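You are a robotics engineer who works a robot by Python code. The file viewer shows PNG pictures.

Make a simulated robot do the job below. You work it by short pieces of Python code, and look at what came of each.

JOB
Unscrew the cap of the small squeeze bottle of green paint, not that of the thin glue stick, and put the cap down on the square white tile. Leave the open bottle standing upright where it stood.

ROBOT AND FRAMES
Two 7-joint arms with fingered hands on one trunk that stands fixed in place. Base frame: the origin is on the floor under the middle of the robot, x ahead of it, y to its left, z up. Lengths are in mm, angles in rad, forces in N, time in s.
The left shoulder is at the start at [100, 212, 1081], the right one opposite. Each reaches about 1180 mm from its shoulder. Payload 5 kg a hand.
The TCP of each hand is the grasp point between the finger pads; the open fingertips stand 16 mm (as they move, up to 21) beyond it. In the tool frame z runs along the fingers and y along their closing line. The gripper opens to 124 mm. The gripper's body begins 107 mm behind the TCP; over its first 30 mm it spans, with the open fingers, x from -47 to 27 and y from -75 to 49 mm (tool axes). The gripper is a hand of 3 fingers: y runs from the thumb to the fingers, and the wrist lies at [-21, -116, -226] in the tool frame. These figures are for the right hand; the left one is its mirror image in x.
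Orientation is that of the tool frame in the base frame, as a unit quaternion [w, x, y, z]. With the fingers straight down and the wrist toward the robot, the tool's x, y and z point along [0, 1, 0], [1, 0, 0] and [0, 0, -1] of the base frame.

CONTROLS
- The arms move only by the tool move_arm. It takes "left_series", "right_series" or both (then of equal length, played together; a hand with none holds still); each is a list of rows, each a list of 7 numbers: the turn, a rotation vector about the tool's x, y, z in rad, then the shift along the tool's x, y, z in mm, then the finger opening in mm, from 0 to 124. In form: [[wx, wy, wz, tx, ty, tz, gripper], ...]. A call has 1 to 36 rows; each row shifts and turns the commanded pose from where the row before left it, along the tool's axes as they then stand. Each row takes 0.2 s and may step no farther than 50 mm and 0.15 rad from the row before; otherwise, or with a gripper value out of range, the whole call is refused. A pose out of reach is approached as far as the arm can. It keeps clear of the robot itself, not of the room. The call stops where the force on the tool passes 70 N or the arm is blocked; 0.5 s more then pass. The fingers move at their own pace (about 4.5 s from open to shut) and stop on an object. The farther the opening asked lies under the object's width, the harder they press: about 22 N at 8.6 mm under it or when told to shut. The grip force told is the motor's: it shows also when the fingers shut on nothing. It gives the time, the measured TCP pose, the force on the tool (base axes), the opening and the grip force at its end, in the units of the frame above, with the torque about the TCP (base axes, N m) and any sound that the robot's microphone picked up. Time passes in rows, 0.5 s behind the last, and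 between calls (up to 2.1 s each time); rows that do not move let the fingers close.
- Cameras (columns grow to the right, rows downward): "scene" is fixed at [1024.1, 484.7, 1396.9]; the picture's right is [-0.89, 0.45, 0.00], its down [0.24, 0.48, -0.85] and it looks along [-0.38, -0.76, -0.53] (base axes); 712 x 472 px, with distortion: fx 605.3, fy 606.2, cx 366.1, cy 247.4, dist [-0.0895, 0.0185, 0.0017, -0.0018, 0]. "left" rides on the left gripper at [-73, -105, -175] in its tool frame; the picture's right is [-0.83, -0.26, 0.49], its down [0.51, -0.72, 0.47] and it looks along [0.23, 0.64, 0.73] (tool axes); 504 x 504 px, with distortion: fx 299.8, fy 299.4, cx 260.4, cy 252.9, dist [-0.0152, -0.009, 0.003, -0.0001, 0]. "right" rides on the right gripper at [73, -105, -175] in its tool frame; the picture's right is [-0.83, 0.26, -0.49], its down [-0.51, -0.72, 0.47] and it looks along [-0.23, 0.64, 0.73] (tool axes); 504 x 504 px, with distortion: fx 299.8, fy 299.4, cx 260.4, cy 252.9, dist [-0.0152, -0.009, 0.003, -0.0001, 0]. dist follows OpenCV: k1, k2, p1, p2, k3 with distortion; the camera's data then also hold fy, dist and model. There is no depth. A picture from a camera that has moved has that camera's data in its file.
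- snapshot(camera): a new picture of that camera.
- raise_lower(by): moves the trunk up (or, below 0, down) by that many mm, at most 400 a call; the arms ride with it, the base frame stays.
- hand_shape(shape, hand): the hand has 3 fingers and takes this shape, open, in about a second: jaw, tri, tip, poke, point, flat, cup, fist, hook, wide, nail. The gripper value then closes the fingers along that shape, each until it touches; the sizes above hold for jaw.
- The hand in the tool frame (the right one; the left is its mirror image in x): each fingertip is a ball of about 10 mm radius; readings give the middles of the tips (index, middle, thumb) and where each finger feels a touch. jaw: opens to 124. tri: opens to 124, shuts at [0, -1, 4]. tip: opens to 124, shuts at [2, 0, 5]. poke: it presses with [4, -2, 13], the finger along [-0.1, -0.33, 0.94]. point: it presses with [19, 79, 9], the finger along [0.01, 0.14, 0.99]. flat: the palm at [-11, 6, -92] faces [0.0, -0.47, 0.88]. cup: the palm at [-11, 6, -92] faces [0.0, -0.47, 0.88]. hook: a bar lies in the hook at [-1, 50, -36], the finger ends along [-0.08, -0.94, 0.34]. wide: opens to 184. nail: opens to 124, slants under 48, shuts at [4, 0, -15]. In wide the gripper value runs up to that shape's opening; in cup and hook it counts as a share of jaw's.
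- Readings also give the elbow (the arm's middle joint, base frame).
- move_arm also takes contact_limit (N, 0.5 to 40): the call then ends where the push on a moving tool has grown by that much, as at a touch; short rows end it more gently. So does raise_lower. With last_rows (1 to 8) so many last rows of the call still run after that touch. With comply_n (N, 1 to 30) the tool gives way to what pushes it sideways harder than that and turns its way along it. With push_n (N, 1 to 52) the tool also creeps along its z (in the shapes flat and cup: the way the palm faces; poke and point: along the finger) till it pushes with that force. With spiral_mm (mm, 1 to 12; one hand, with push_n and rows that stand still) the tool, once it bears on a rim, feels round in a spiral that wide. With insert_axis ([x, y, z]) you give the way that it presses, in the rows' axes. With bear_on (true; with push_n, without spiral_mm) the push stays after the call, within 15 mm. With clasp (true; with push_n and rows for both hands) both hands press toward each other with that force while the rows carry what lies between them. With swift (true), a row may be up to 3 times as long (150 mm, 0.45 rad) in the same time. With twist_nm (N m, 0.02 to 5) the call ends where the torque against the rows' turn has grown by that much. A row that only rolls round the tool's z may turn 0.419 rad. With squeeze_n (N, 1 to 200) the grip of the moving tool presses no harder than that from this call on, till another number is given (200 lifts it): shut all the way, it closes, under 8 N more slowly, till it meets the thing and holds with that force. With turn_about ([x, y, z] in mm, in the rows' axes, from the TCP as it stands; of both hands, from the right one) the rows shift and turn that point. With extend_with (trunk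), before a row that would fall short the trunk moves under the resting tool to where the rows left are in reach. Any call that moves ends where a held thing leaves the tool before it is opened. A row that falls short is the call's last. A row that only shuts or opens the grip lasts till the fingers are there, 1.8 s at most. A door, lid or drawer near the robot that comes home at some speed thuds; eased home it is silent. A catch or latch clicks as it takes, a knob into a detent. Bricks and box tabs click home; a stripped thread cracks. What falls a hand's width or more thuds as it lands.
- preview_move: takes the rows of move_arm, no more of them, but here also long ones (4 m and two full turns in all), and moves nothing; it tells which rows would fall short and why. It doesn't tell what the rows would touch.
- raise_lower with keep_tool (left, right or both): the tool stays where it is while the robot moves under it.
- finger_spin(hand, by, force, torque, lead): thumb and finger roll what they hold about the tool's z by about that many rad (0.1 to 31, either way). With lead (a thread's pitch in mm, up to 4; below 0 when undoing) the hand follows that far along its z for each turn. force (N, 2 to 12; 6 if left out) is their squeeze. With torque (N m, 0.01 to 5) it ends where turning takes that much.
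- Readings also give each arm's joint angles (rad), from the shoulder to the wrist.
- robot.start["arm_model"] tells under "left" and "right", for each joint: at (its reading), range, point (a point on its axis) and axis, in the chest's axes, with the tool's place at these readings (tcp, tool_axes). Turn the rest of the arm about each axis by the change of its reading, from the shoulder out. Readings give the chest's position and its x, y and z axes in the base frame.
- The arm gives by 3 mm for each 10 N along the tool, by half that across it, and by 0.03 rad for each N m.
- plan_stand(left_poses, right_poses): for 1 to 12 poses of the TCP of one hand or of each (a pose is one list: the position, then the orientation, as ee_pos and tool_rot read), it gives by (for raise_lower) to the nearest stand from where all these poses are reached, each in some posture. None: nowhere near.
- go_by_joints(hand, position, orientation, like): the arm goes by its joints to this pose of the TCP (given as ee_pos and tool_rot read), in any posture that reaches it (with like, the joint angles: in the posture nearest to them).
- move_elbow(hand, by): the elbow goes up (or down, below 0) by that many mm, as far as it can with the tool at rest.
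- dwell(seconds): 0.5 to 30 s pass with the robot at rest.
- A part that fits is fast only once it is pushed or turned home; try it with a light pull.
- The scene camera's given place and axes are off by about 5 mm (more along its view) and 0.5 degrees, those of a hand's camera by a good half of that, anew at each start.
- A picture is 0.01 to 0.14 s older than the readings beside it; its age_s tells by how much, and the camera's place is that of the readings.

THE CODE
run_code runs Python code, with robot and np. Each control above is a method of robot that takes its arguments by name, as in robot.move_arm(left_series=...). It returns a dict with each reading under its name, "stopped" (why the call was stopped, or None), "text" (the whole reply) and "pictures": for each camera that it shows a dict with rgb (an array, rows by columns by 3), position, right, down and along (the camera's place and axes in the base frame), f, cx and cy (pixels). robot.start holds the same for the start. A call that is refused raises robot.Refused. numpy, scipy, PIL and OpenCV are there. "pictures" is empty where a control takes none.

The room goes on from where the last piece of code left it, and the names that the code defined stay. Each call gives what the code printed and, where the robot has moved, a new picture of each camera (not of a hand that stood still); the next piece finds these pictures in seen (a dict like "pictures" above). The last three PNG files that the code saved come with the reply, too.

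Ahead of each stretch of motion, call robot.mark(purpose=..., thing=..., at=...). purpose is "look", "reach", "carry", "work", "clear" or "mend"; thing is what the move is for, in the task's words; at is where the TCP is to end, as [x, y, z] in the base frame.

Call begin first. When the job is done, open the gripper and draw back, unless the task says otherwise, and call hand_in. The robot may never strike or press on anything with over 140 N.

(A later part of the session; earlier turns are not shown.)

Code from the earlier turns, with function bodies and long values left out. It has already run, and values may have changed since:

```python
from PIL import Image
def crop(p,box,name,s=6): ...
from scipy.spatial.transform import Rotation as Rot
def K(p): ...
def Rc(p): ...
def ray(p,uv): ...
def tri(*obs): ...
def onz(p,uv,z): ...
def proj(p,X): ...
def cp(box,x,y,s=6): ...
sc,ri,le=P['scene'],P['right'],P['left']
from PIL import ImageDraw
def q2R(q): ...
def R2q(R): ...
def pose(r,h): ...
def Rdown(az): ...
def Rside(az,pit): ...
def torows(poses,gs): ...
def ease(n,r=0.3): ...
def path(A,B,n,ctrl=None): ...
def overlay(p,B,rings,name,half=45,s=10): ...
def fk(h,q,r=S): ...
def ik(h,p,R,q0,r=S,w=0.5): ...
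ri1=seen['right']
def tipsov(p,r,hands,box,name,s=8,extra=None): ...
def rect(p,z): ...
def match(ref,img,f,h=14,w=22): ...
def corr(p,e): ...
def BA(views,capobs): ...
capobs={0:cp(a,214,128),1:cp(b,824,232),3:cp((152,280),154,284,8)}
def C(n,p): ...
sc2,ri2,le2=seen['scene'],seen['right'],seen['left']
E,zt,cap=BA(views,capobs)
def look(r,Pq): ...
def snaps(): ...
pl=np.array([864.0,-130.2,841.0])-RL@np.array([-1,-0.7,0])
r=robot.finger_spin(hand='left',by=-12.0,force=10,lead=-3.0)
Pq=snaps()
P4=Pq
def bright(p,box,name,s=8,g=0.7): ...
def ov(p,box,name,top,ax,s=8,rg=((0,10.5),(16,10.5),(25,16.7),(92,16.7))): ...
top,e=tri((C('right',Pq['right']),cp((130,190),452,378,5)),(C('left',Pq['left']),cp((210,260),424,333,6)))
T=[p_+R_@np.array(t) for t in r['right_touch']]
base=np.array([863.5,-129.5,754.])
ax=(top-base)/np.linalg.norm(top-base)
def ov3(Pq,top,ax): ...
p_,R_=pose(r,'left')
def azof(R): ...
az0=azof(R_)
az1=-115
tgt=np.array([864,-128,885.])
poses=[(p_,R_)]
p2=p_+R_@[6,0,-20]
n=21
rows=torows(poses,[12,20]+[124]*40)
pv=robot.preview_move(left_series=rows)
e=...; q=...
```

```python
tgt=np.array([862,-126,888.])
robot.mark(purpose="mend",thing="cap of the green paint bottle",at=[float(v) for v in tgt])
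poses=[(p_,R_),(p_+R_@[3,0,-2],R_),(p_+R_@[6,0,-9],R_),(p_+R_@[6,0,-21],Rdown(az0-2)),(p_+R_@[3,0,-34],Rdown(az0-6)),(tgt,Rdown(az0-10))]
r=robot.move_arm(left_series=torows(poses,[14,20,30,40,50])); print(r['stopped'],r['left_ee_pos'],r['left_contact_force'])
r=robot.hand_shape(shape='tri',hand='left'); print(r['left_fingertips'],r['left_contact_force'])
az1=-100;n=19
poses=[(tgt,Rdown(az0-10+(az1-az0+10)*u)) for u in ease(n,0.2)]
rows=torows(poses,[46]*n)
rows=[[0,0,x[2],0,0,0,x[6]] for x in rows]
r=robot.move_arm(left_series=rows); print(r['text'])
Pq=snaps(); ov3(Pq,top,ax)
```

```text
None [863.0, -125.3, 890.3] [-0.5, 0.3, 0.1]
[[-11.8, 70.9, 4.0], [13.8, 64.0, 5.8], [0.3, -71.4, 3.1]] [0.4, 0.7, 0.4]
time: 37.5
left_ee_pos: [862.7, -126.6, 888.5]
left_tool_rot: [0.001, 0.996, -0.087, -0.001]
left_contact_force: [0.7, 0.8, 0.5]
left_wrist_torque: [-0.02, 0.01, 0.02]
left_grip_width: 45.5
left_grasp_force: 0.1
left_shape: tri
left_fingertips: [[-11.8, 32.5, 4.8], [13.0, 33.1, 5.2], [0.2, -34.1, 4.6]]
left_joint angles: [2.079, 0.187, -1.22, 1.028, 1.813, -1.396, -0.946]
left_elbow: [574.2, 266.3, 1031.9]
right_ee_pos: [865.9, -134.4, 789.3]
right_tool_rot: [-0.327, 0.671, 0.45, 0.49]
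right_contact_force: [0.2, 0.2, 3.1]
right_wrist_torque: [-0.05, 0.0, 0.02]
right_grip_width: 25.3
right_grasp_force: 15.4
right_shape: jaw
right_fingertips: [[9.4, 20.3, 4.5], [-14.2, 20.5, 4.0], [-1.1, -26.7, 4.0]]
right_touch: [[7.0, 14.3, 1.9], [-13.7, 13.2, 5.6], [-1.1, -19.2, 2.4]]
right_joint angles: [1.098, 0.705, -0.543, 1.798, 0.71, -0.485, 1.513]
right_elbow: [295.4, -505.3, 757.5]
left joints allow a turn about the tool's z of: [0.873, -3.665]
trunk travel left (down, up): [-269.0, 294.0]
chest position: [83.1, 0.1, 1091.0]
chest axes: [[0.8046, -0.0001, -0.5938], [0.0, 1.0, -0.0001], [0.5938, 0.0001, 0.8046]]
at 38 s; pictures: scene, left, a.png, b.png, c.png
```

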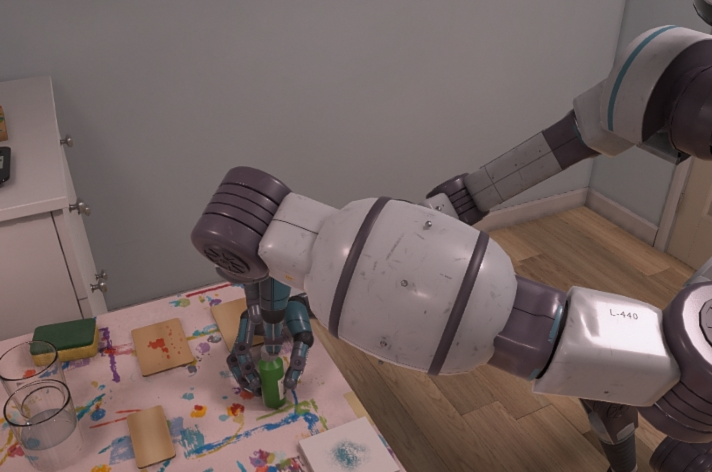

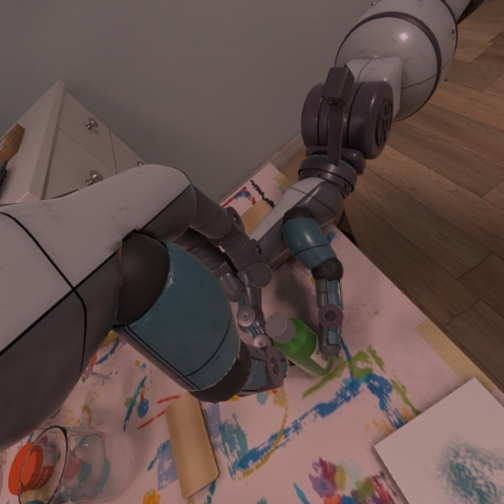

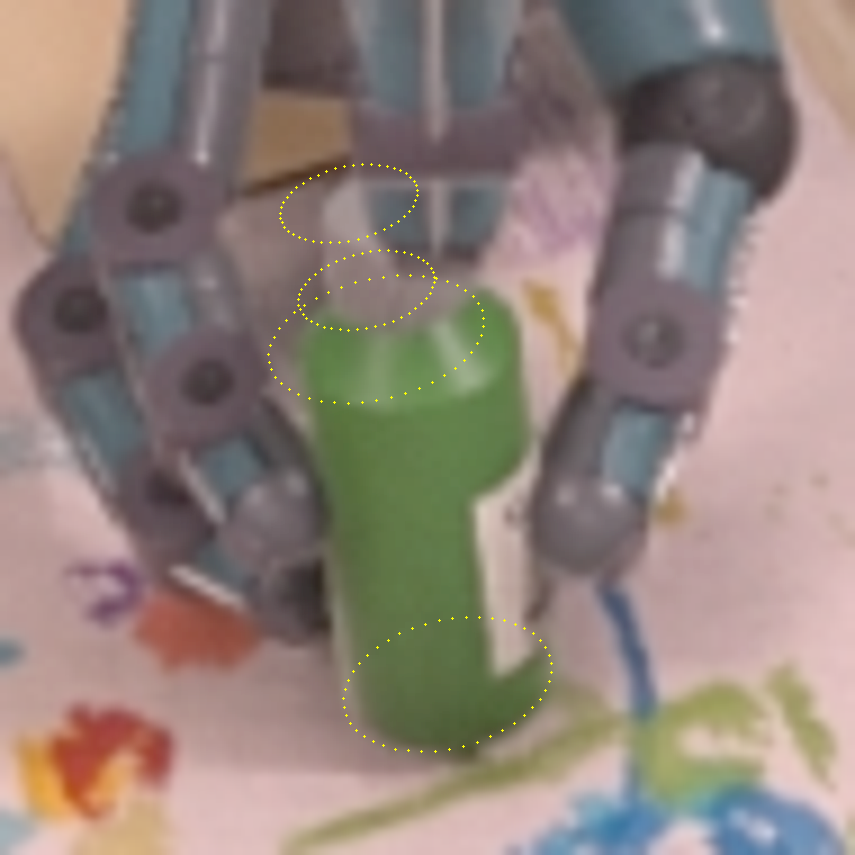

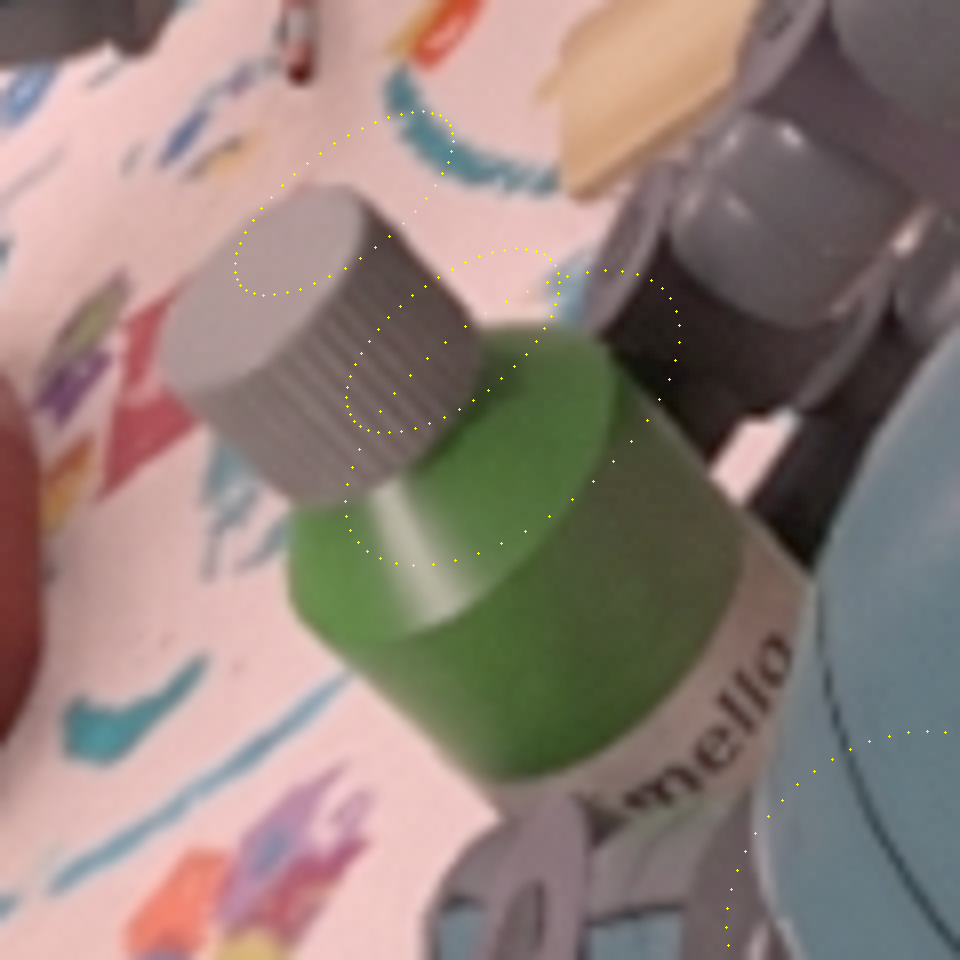

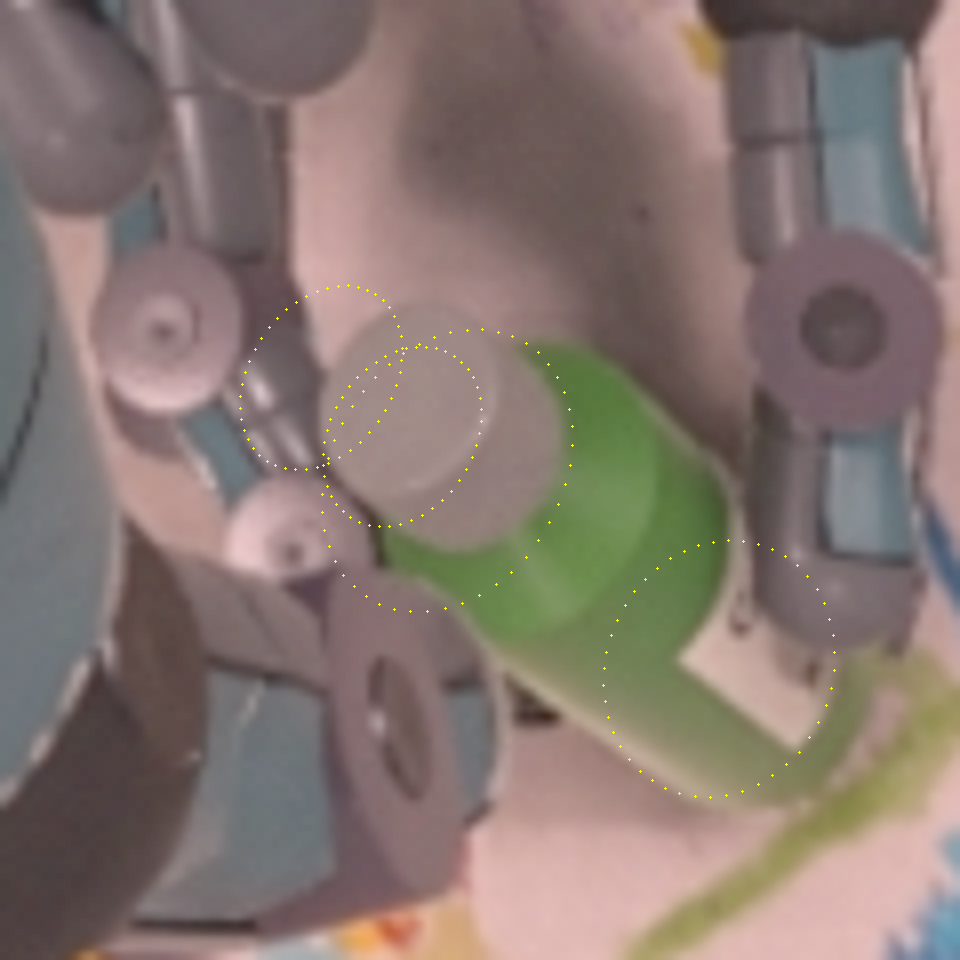

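```python
r5=r;P5=Pq
top,e=tri((C('right',Pq['right']),cp((180,235),262,288,8)),(C('left',Pq['left']),cp((225,275),408,398,8))); print(top,e)
base=np.array([862.5,-129.0,752.]); ax=(top-base)/np.linalg.norm(top-base); print(ax,np.linalg.norm(top-base))
ov3(Pq,top,ax)
p_,R_=pose(r,'right'); T=[p_+R_@np.array(t) for t in r['right_touch']]; print(T)
```

```text
[ 859.768 -136.054  843.266] [1.0, 1.0]
[-0.03  -0.077  0.997] 91.5790926812916
[array([ 880.614, -136.192,  795.415]), array([ 878.569, -138.385,  774.572]), array([ 848.894, -125.285,  787.477])]
at 38 s; pictures: a.png, b.png, c.png
```

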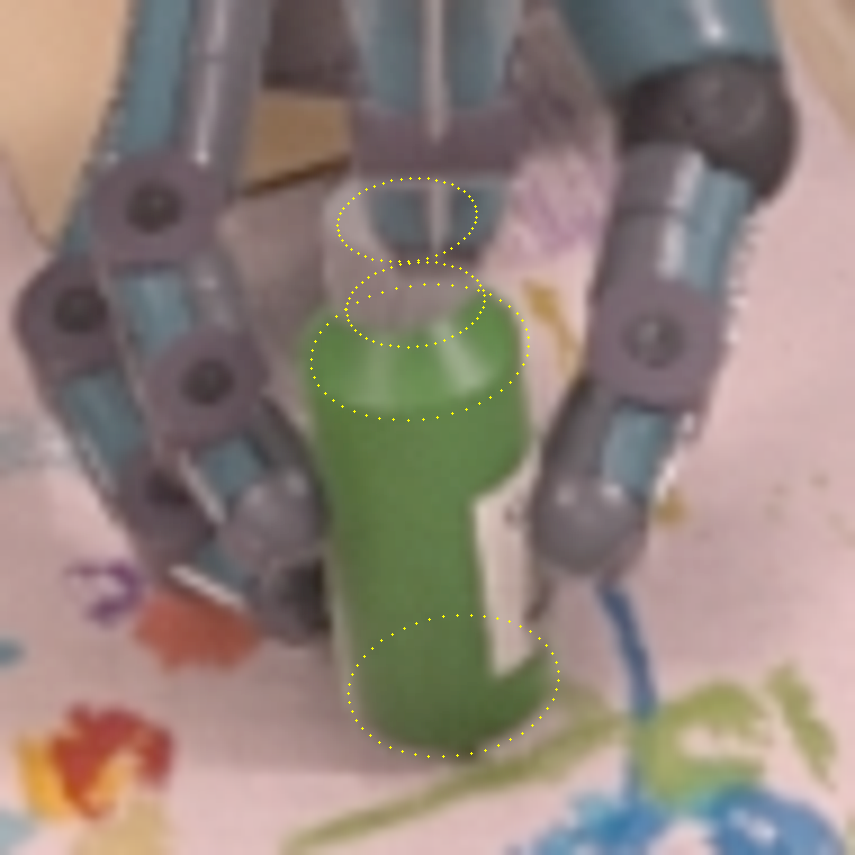

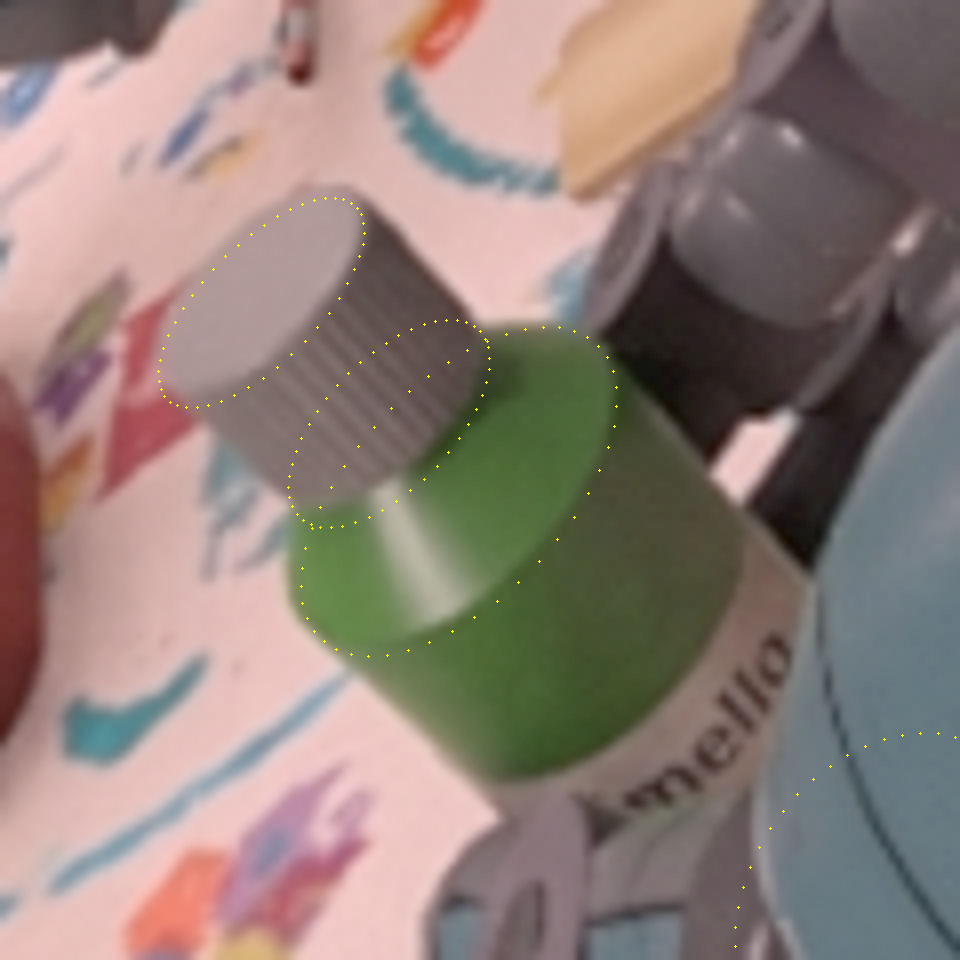

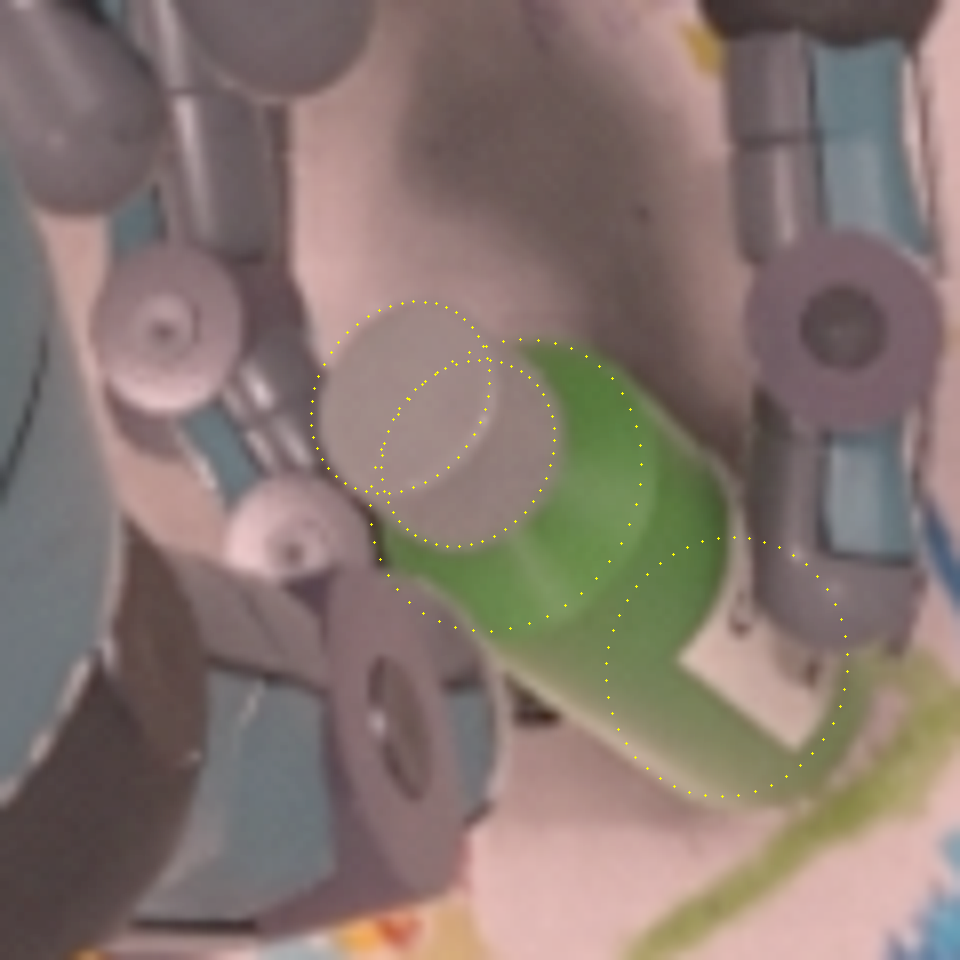

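```python
views=[('scene',sc),('right',ri),('left',le),('right',ri1),('right',ri2),('left',le2),('left',P4['left']),('left',P5['left']),('right',P5['right'])]
Eold=E.copy()
E,zt,cap0=BA(views,capobs)
top,e=tri((C('right',Pq['right']),cp((180,235),262,288,8)),(C('left',Pq['left']),cp((225,275),408,398,8)),(C('scene',Pq['scene']),cp((225,325),393,215,9))); print(top,e)
base=np.array([862.5,-129.0,752.]); ax=(top-base)/np.linalg.norm(top-base); print(ax,np.linalg.norm(top-base))
ov3(Pq,top,ax)
```

```text
[14, 31, 19, 18, 15, 9, 13, 5, 13]
rms 0.9698539256844189 table 750.3751466970945 cap [ 868.696 -129.795  842.807] sd [1.099 0.579 0.475 1.046]
[[-0.665 -2.078 -0.266  0.003  0.002 -0.003]
 [ 0.905 -1.843 -7.437 -0.001  0.001  0.001]
 [ 1.434  0.335  0.395  0.002  0.005 -0.002]]
[ 861.646 -136.311  843.162] [0.4, 0.3, 0.5]
[-0.009 -0.08   0.997] 91.45916295021776
at 38 s; pictures: a.png, b.png, c.png
```

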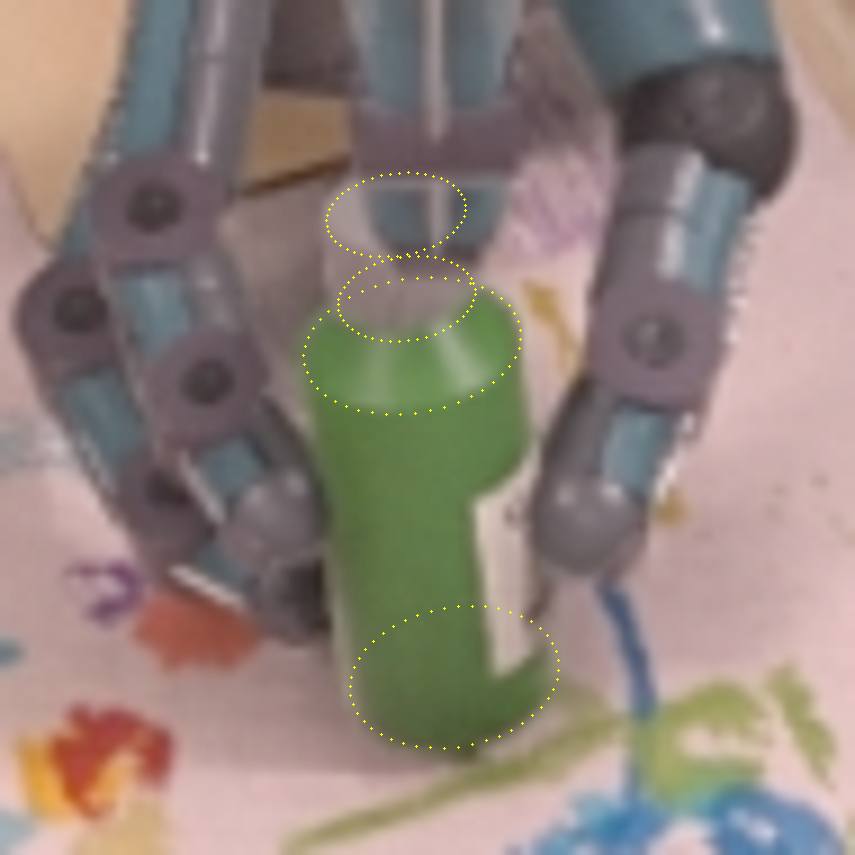

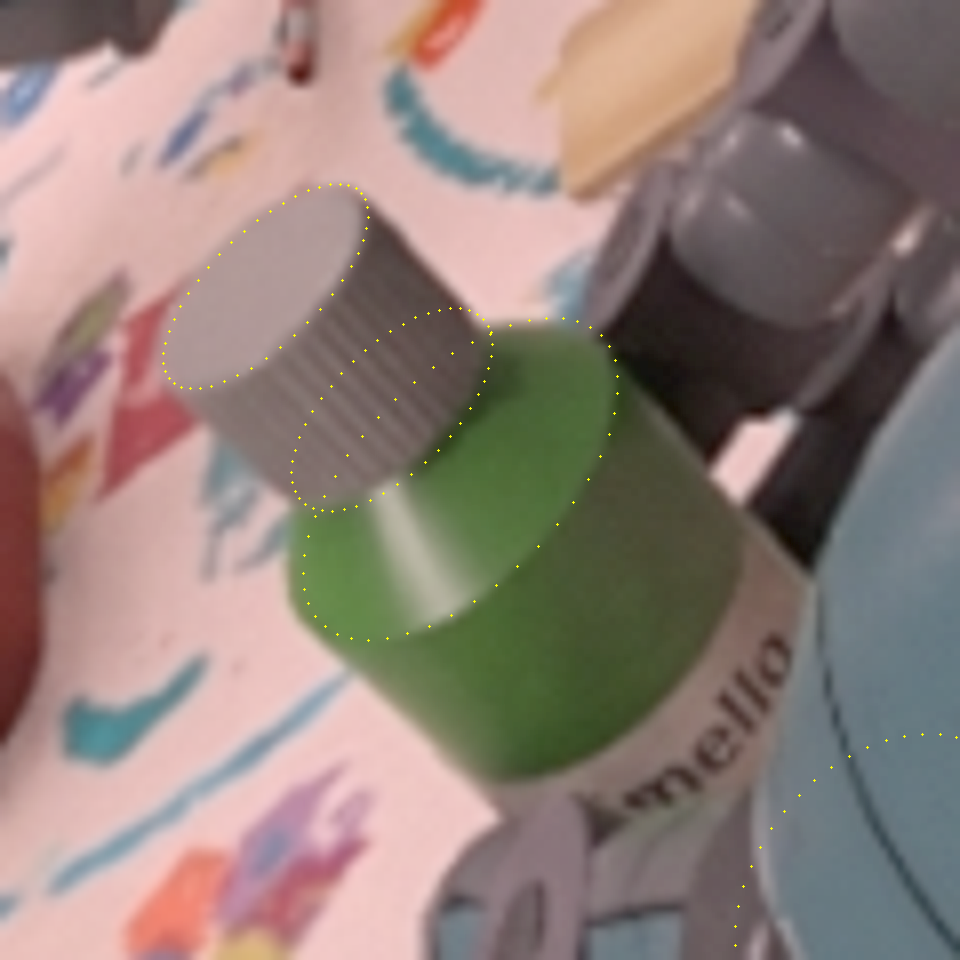

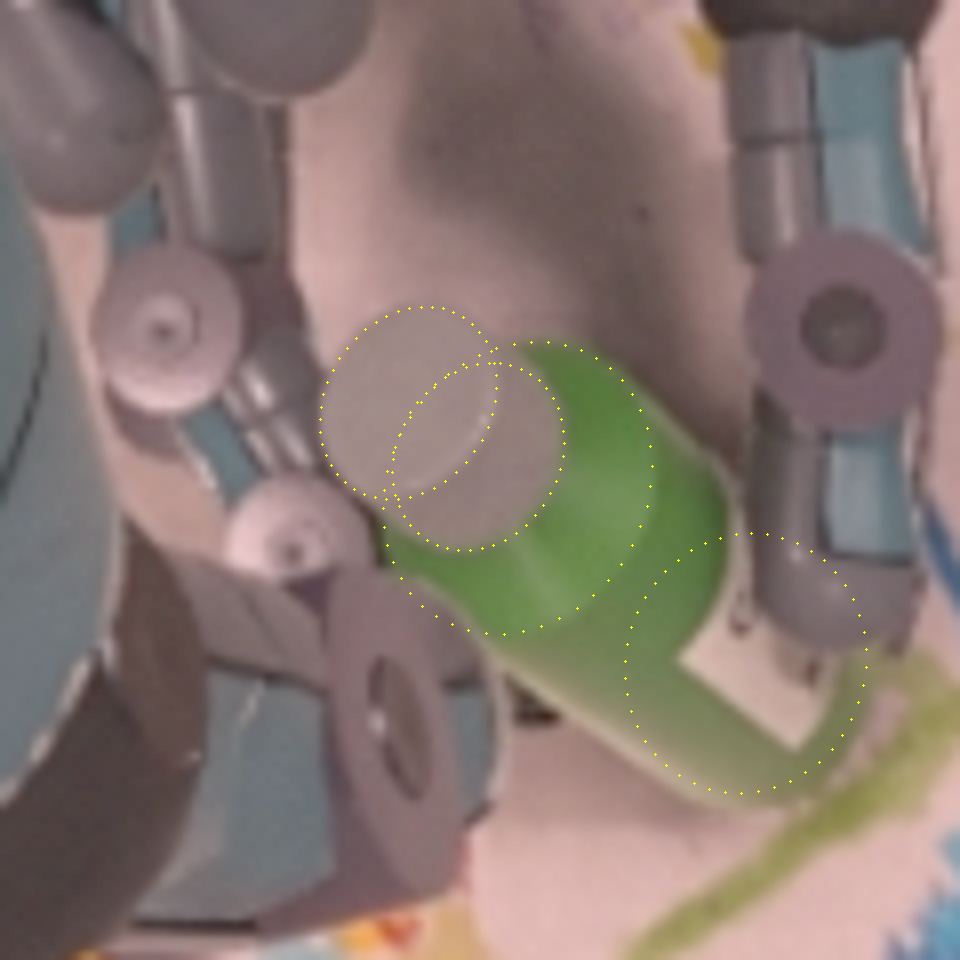

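```python
p_,R_=pose(r,'right')
piv=np.array([862,-140,750.5]); w=np.cross([-0.01,-0.088,0.996],[0,0,1])
poses=[]
for u in ease(4):
    M=Rot.from_rotvec(w*u).as_matrix(); poses.append((piv+M@(p_-piv),M@R_))
robot.mark(purpose="mend",thing="small squeeze bottle of green paint",at=[float(v) for v in poses[-1][0]])
r=robot.move_arm(right_series=torows(poses,[0]*4),squeeze_n=19); print(poses[-1][0],r['text'])
Pq=snaps(); top=piv+M@(top-piv); ax=np.array([0,0,1.]); print(top); ov3(Pq,top,ax)
```

```text
[ 866.285 -131.013  788.617] time: 38.8
left_ee_pos: [862.8, -126.6, 888.4]
left_tool_rot: [0.001, 0.996, -0.086, -0.001]
left_contact_force: [1.3, -0.5, 0.3]
left_wrist_torque: [0.01, -0.01, 0.02]
left_grip_width: 45.5
left_grasp_force: 0.1
left_shape: tri
left_fingertips: [[-11.8, 32.5, 4.8], [13.0, 33.1, 5.2], [0.2, -34.1, 4.6]]
left_joint angles: [2.079, 0.187, -1.22, 1.03, 1.813, -1.395, -0.944]
left_elbow: [571.8, 266.2, 1031.6]
right_ee_pos: [867.0, -129.0, 787.1]
right_tool_rot: [-0.301, 0.687, 0.47, 0.466]
right_contact_force: [-0.2, -0.4, 1.2]
right_wrist_torque: [-0.03, 0.01, -0.04]
right_grip_width: 25.7
right_grasp_force: 18.8
right_shape: jaw
right_fingertips: [[8.1, 19.3, 6.0], [-14.2, 20.5, 4.0], [0.5, -25.2, 4.1]]
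right_touch: [[7.1, 13.6, 2.3], [-16.1, 13.5, 4.0], [-0.1, -18.9, 1.9]]
right_joint angles: [1.124, 0.705, -0.557, 1.815, 0.667, -0.569, 1.503]
right_elbow: [307.7, -507.3, 760.8]
right joints allow a turn about the tool's z of: [2.269, -6.283]
trunk travel left (down, up): [-269.0, 294.0]
chest position: [83.2, 0.0, 1091.0]
chest axes: [[0.8045, 0.0, -0.5939], [0.0, 1.0, 0.0], [0.5939, 0.0, 0.8045]]
[ 862.57  -128.182  842.479]
at 39 s; pictures: scene, right, a.png, b.png, c.png
```

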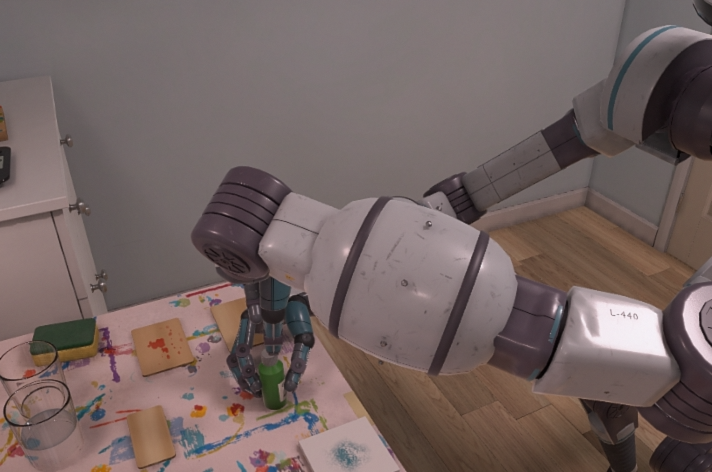

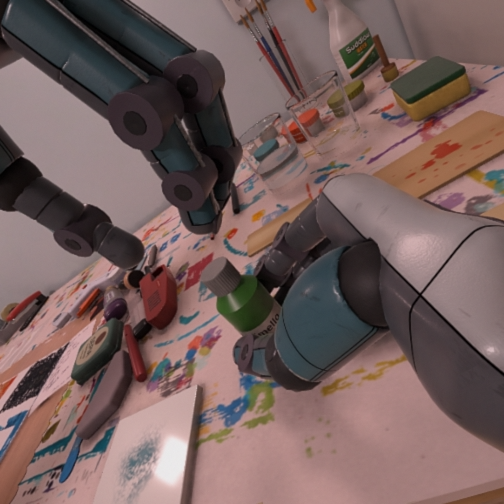

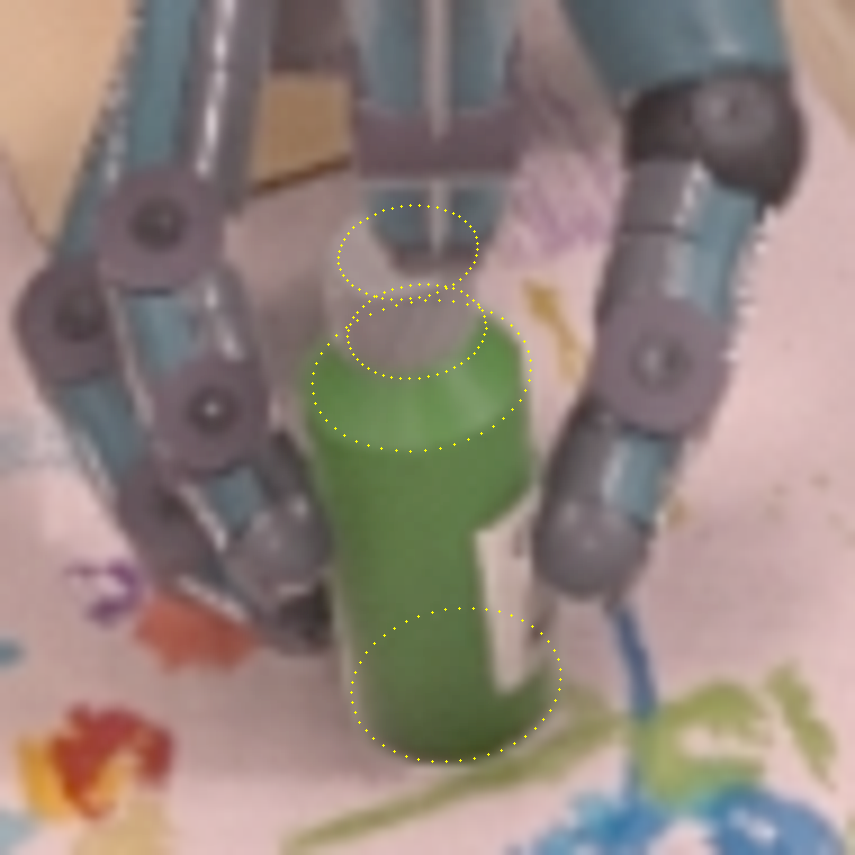

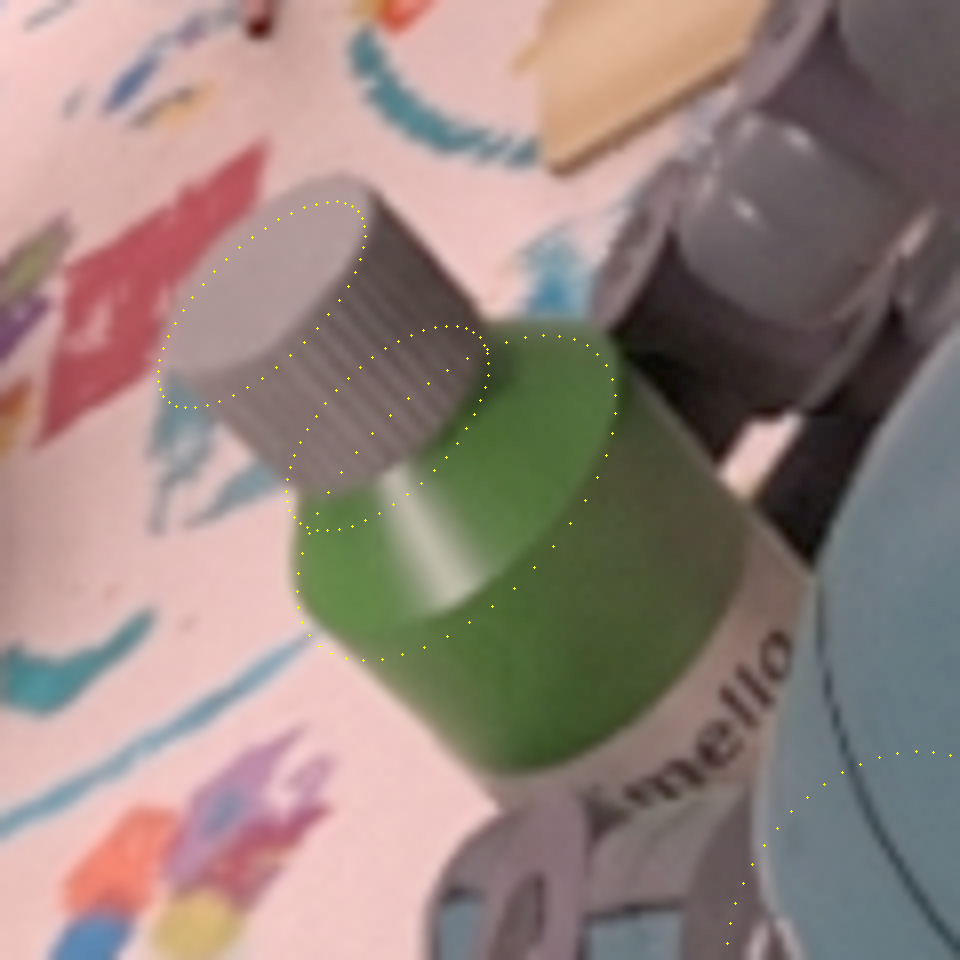

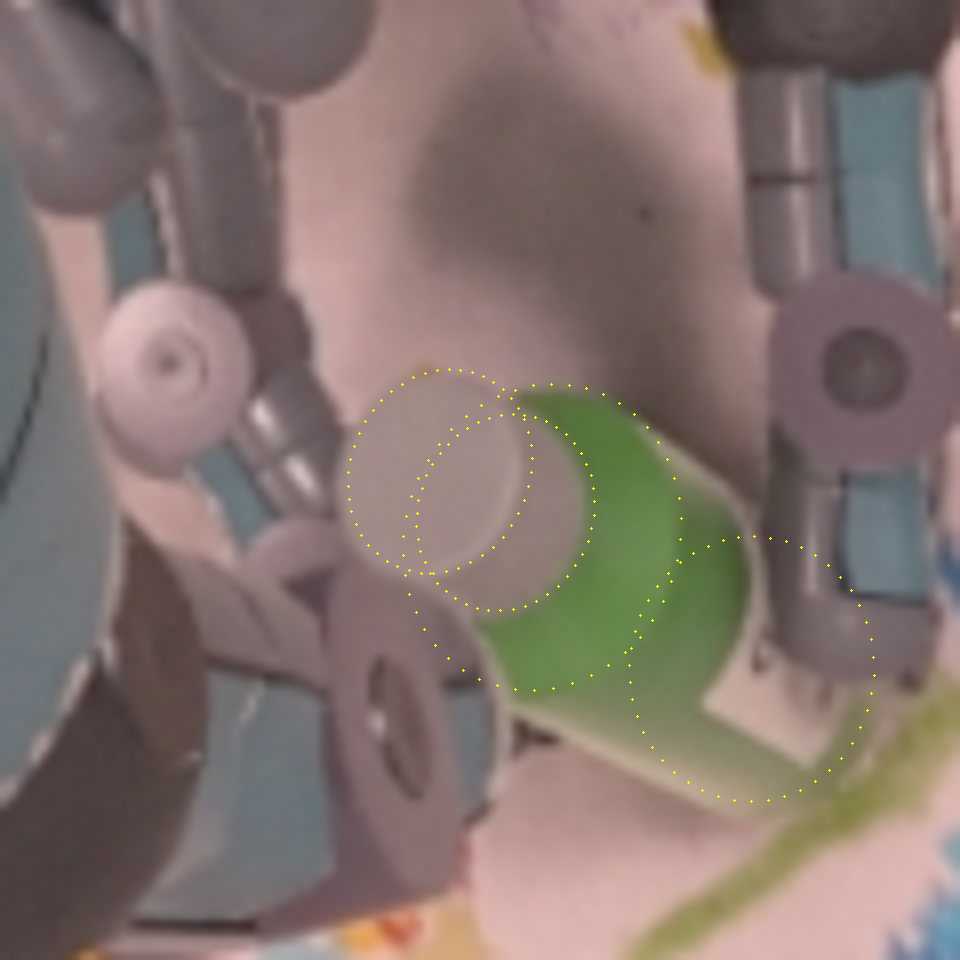

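```python
top,e=tri((C('right',Pq['right']),cp((180,235),268,276,8)),(C('left',Pq['left']),cp((225,275),429,474,8)),(C('scene',Pq['scene']),cp((225,325),396,252,9))); print(top,e)
p_,R_=pose(r,'left')
pl=np.r_[top[:2],841.8]-R_@[0.5,1.0,0]
robot.mark(purpose="reach",thing="cap of the green paint bottle",at=[float(v) for v in pl])
rows=torows(path((p_,R_),(pl,R_),7),[42,38,35,32,30,28,26])
r=robot.move_arm(left_series=rows); print(pl,r['left_ee_pos'],r['left_contact_force'])
p_,R_=pose(r,'left'); d=R_.T@(pl-p_)*0.5; print(d)
r=robot.move_arm(left_series=[[0,0,0,*map(float,d),20],[0,0,0,0,0,0,0],[0,0,0,0,0,0,0],[0,0,0,0,0,0,0]],squeeze_n=12); print(r['text'])
Pq=snaps(); ov3(Pq,top,ax)
```

```text
[ 864.193 -128.819  842.697] [0.6, 0.7, 0.1]
[ 863.872 -127.748  841.799] [864.2, -127.8, 841.2] [-0.6, 0.3, -0.8]
[-0.166  0.003 -0.299]
time: 42.2
left_ee_pos: [864.2, -127.8, 841.1]
left_tool_rot: [0.001, 0.996, -0.086, -0.001]
left_contact_force: [0.5, 1.9, -0.3]
left_mean force: [0.29, 1.18, -0.28]
left_wrist_torque: [0.0, -0.01, -0.02]
left_grip_width: 18.8
left_grasp_force: 12.0
left_shape: tri
left_fingertips: [[-11.8, 16.0, 2.5], [11.6, 18.2, 4.4], [-1.2, -15.2, 3.3]]
left_touch: [[-6.2, 11.3, 2.9], [8.7, 12.3, 2.8], [0.5, -7.8, 3.6]]
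left_joint angles: [2.021, 0.183, -1.222, 1.021, 1.778, -1.363, -0.976]
left_elbow: [569.4, 263.1, 1004.4]
right_ee_pos: [866.8, -129.4, 787.6]
right_tool_rot: [-0.302, 0.686, 0.469, 0.466]
right_contact_force: [-0.7, -1.3, 1.7]
right_mean force: [-0.78, -1.62, 2.01]
right_wrist_torque: [0.0, 0.02, 0.01]
right_grip_width: 26.2
right_grasp_force: 18.9
right_shape: jaw
right_fingertips: [[8.1, 19.3, 6.0], [-16.1, 21.1, 4.2], [0.7, -27.2, 2.8]]
right_touch: [[6.7, 13.5, 2.6], [-15.2, 13.4, 6.3], [-0.7, -17.4, 2.1]]
right_joint angles: [1.124, 0.705, -0.555, 1.815, 0.668, -0.567, 1.503]
right_elbow: [307.7, -507.3, 760.8]
left joints allow a turn about the tool's z of: [0.698, -3.665]
trunk travel left (down, up): [-269.0, 294.0]
chest position: [83.2, 0.0, 1091.0]
chest axes: [[0.8045, 0.0, -0.5939], [0.0, 1.0, 0.0], [0.5939, 0.0, 0.8045]]
at 42 s; pictures: scene, left, a.png, b.png, c.png
```

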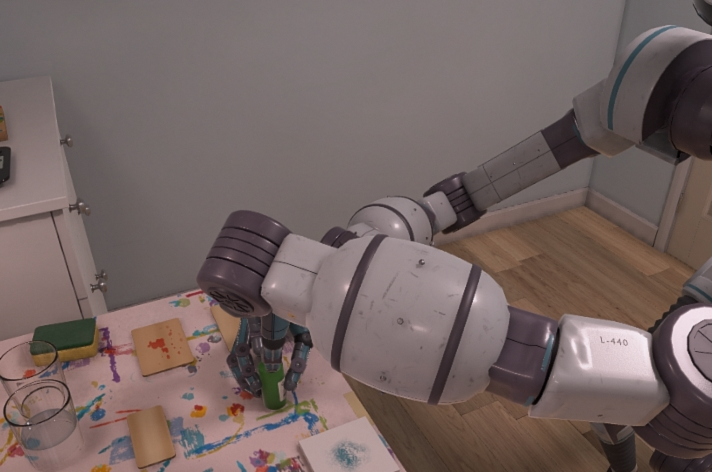

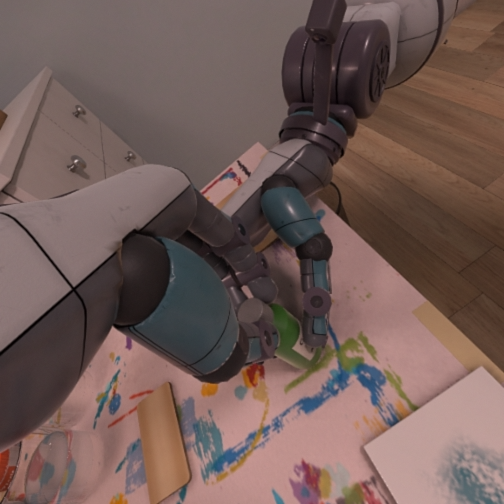

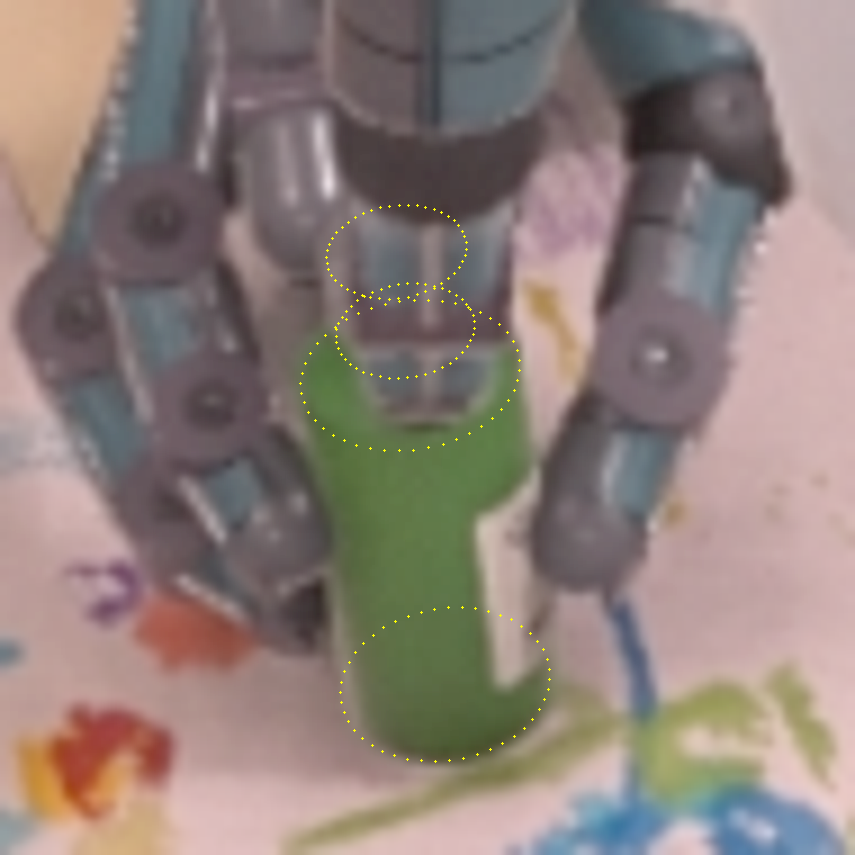

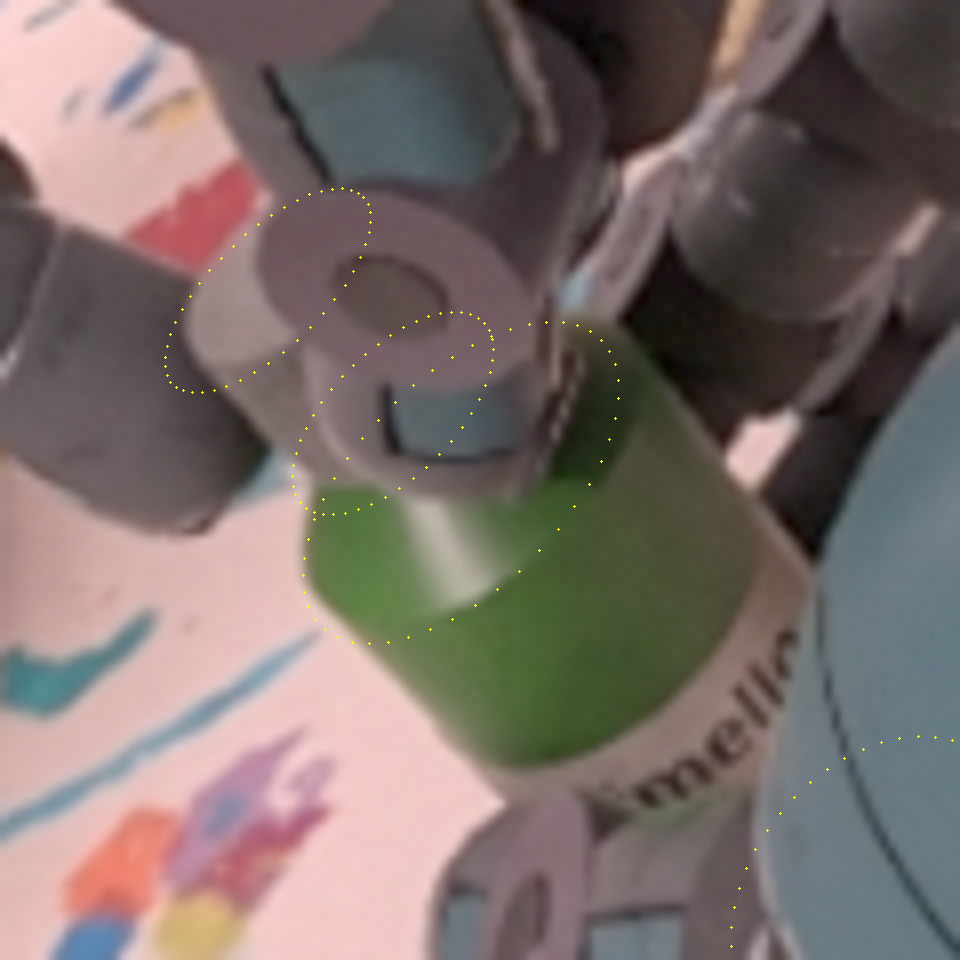

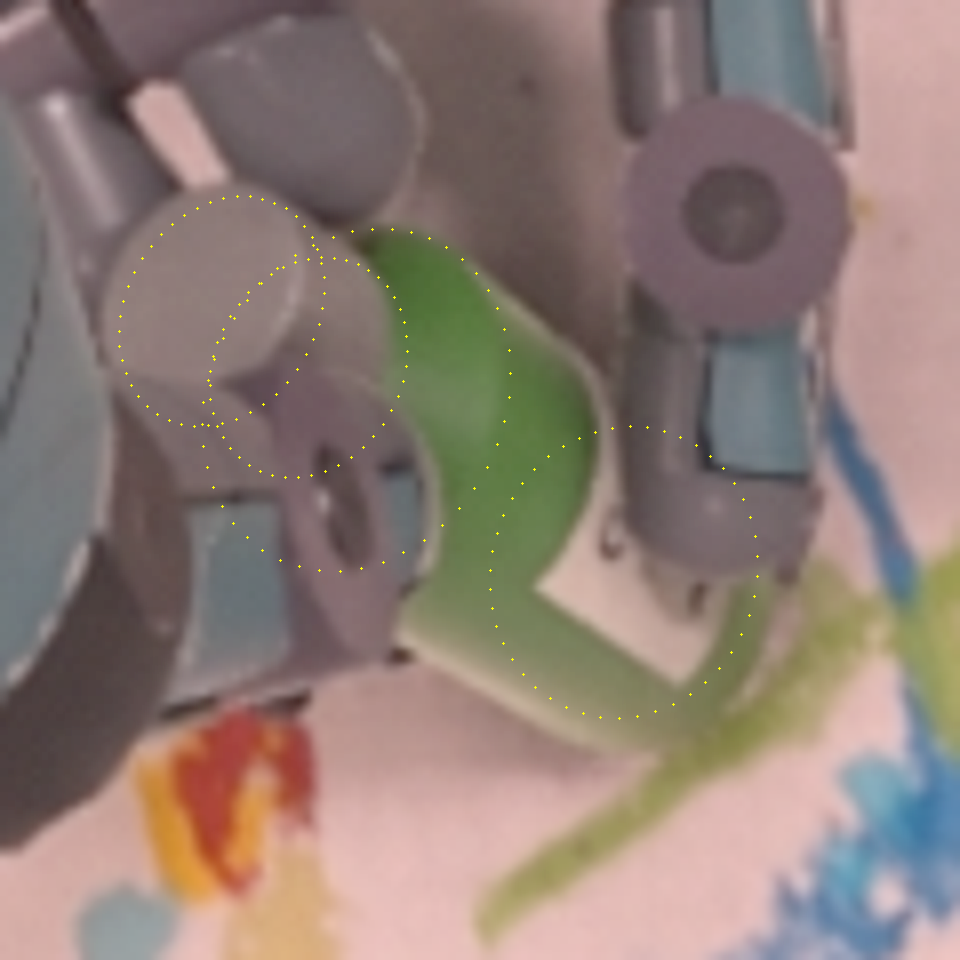

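```python
r6=r;P6=Pq
def stroke(r,cen,daz,n,dc=(0,0,0),rise=0,g=0):
    p_,R_=pose(r,'left'); cen=np.array(cen,float); c0=p_+R_@cen; poses=[]
    for u in ease(n,0.15):
        Rn=Rot.from_rotvec([0,0,np.radians(daz)*u]).as_matrix()@R_
        poses.append((c0+np.array(dc)*min(1,4*u)+[0,0,rise*u]-Rn@cen,Rn))
    return torows(poses,[g]*n),poses[-1][0]
rows,pe=stroke(r,[1.3,3.0,0],155,22,dc=(-0.7,2.0,0),rise=1.3)
pv=robot.preview_move(left_series=rows); print(pv['text'],np.abs(rows).max(0))
robot.mark(purpose="work",thing="cap of the green paint bottle",at=[float(v) for v in pe])
r=robot.move_arm(left_series=rows,twist_nm=0.5); print(pe,r['text'])
Pq=snaps(); ov3(Pq,top,ax)
```

```text
every row is in reach
left fingertips at the last pose, as now bent (base frame): [[882.0, -126.0, 840.0], [864.0, -111.0, 839.0], [856.0, -145.0, 840.0]] [0.    0.    0.144 0.557 0.234 0.069 0.   ]
[ 863.618 -132.183  842.4  ] time: 46.9
left_ee_pos: [864.2, -132.3, 843.0]
left_tool_rot: [0.005, 0.3, 0.954, 0.0]
left_contact_force: [2.0, -1.0, 0.5]
left_wrist_torque: [0.03, -0.03, -0.06]
left_grip_width: 16.4
left_grasp_force: 11.8
left_shape: tri
left_fingertips: [[-12.6, 16.4, 3.8], [13.0, 16.9, 4.0], [-1.3, -15.6, 2.9]]
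left_touch: [[-7.4, 9.7, 3.3], [8.0, 10.9, 4.2], [0.1, -8.2, 1.2]]
left_joint angles: [2.18, 0.012, -1.555, 1.199, 0.972, -1.902, 2.054]
left_elbow: [578.0, 182.5, 1066.5]
right_ee_pos: [866.8, -128.9, 787.0]
right_tool_rot: [-0.299, 0.688, 0.47, 0.466]
right_contact_force: [-2.9, -0.1, 0.3]
right_wrist_torque: [-0.1, -0.05, 0.01]
right_grip_width: 24.8
right_grasp_force: 19.2
right_shape: jaw
right_fingertips: [[9.8, 19.8, 5.1], [-15.2, 20.7, 5.2], [-0.1, -26.0, 3.8]]
right_touch: [[8.3, 13.6, 1.3], [-15.5, 13.6, 6.0], [-0.2, -19.3, 2.1]]
right_joint angles: [1.126, 0.705, -0.555, 1.817, 0.665, -0.569, 1.501]
right_elbow: [302.5, -503.9, 761.2]
left joints allow a turn about the tool's z of: [3.491, -1.047]
trunk travel left (down, up): [-269.0, 294.0]
chest position: [84.9, 0.5, 1093.5]
chest axes: [[0.8041, 0.0001, -0.5944], [0.0, 1.0, 0.0001], [0.5944, -0.0001, 0.8041]]
at 47 s; pictures: scene, left, a.png, b.png, c.png
```

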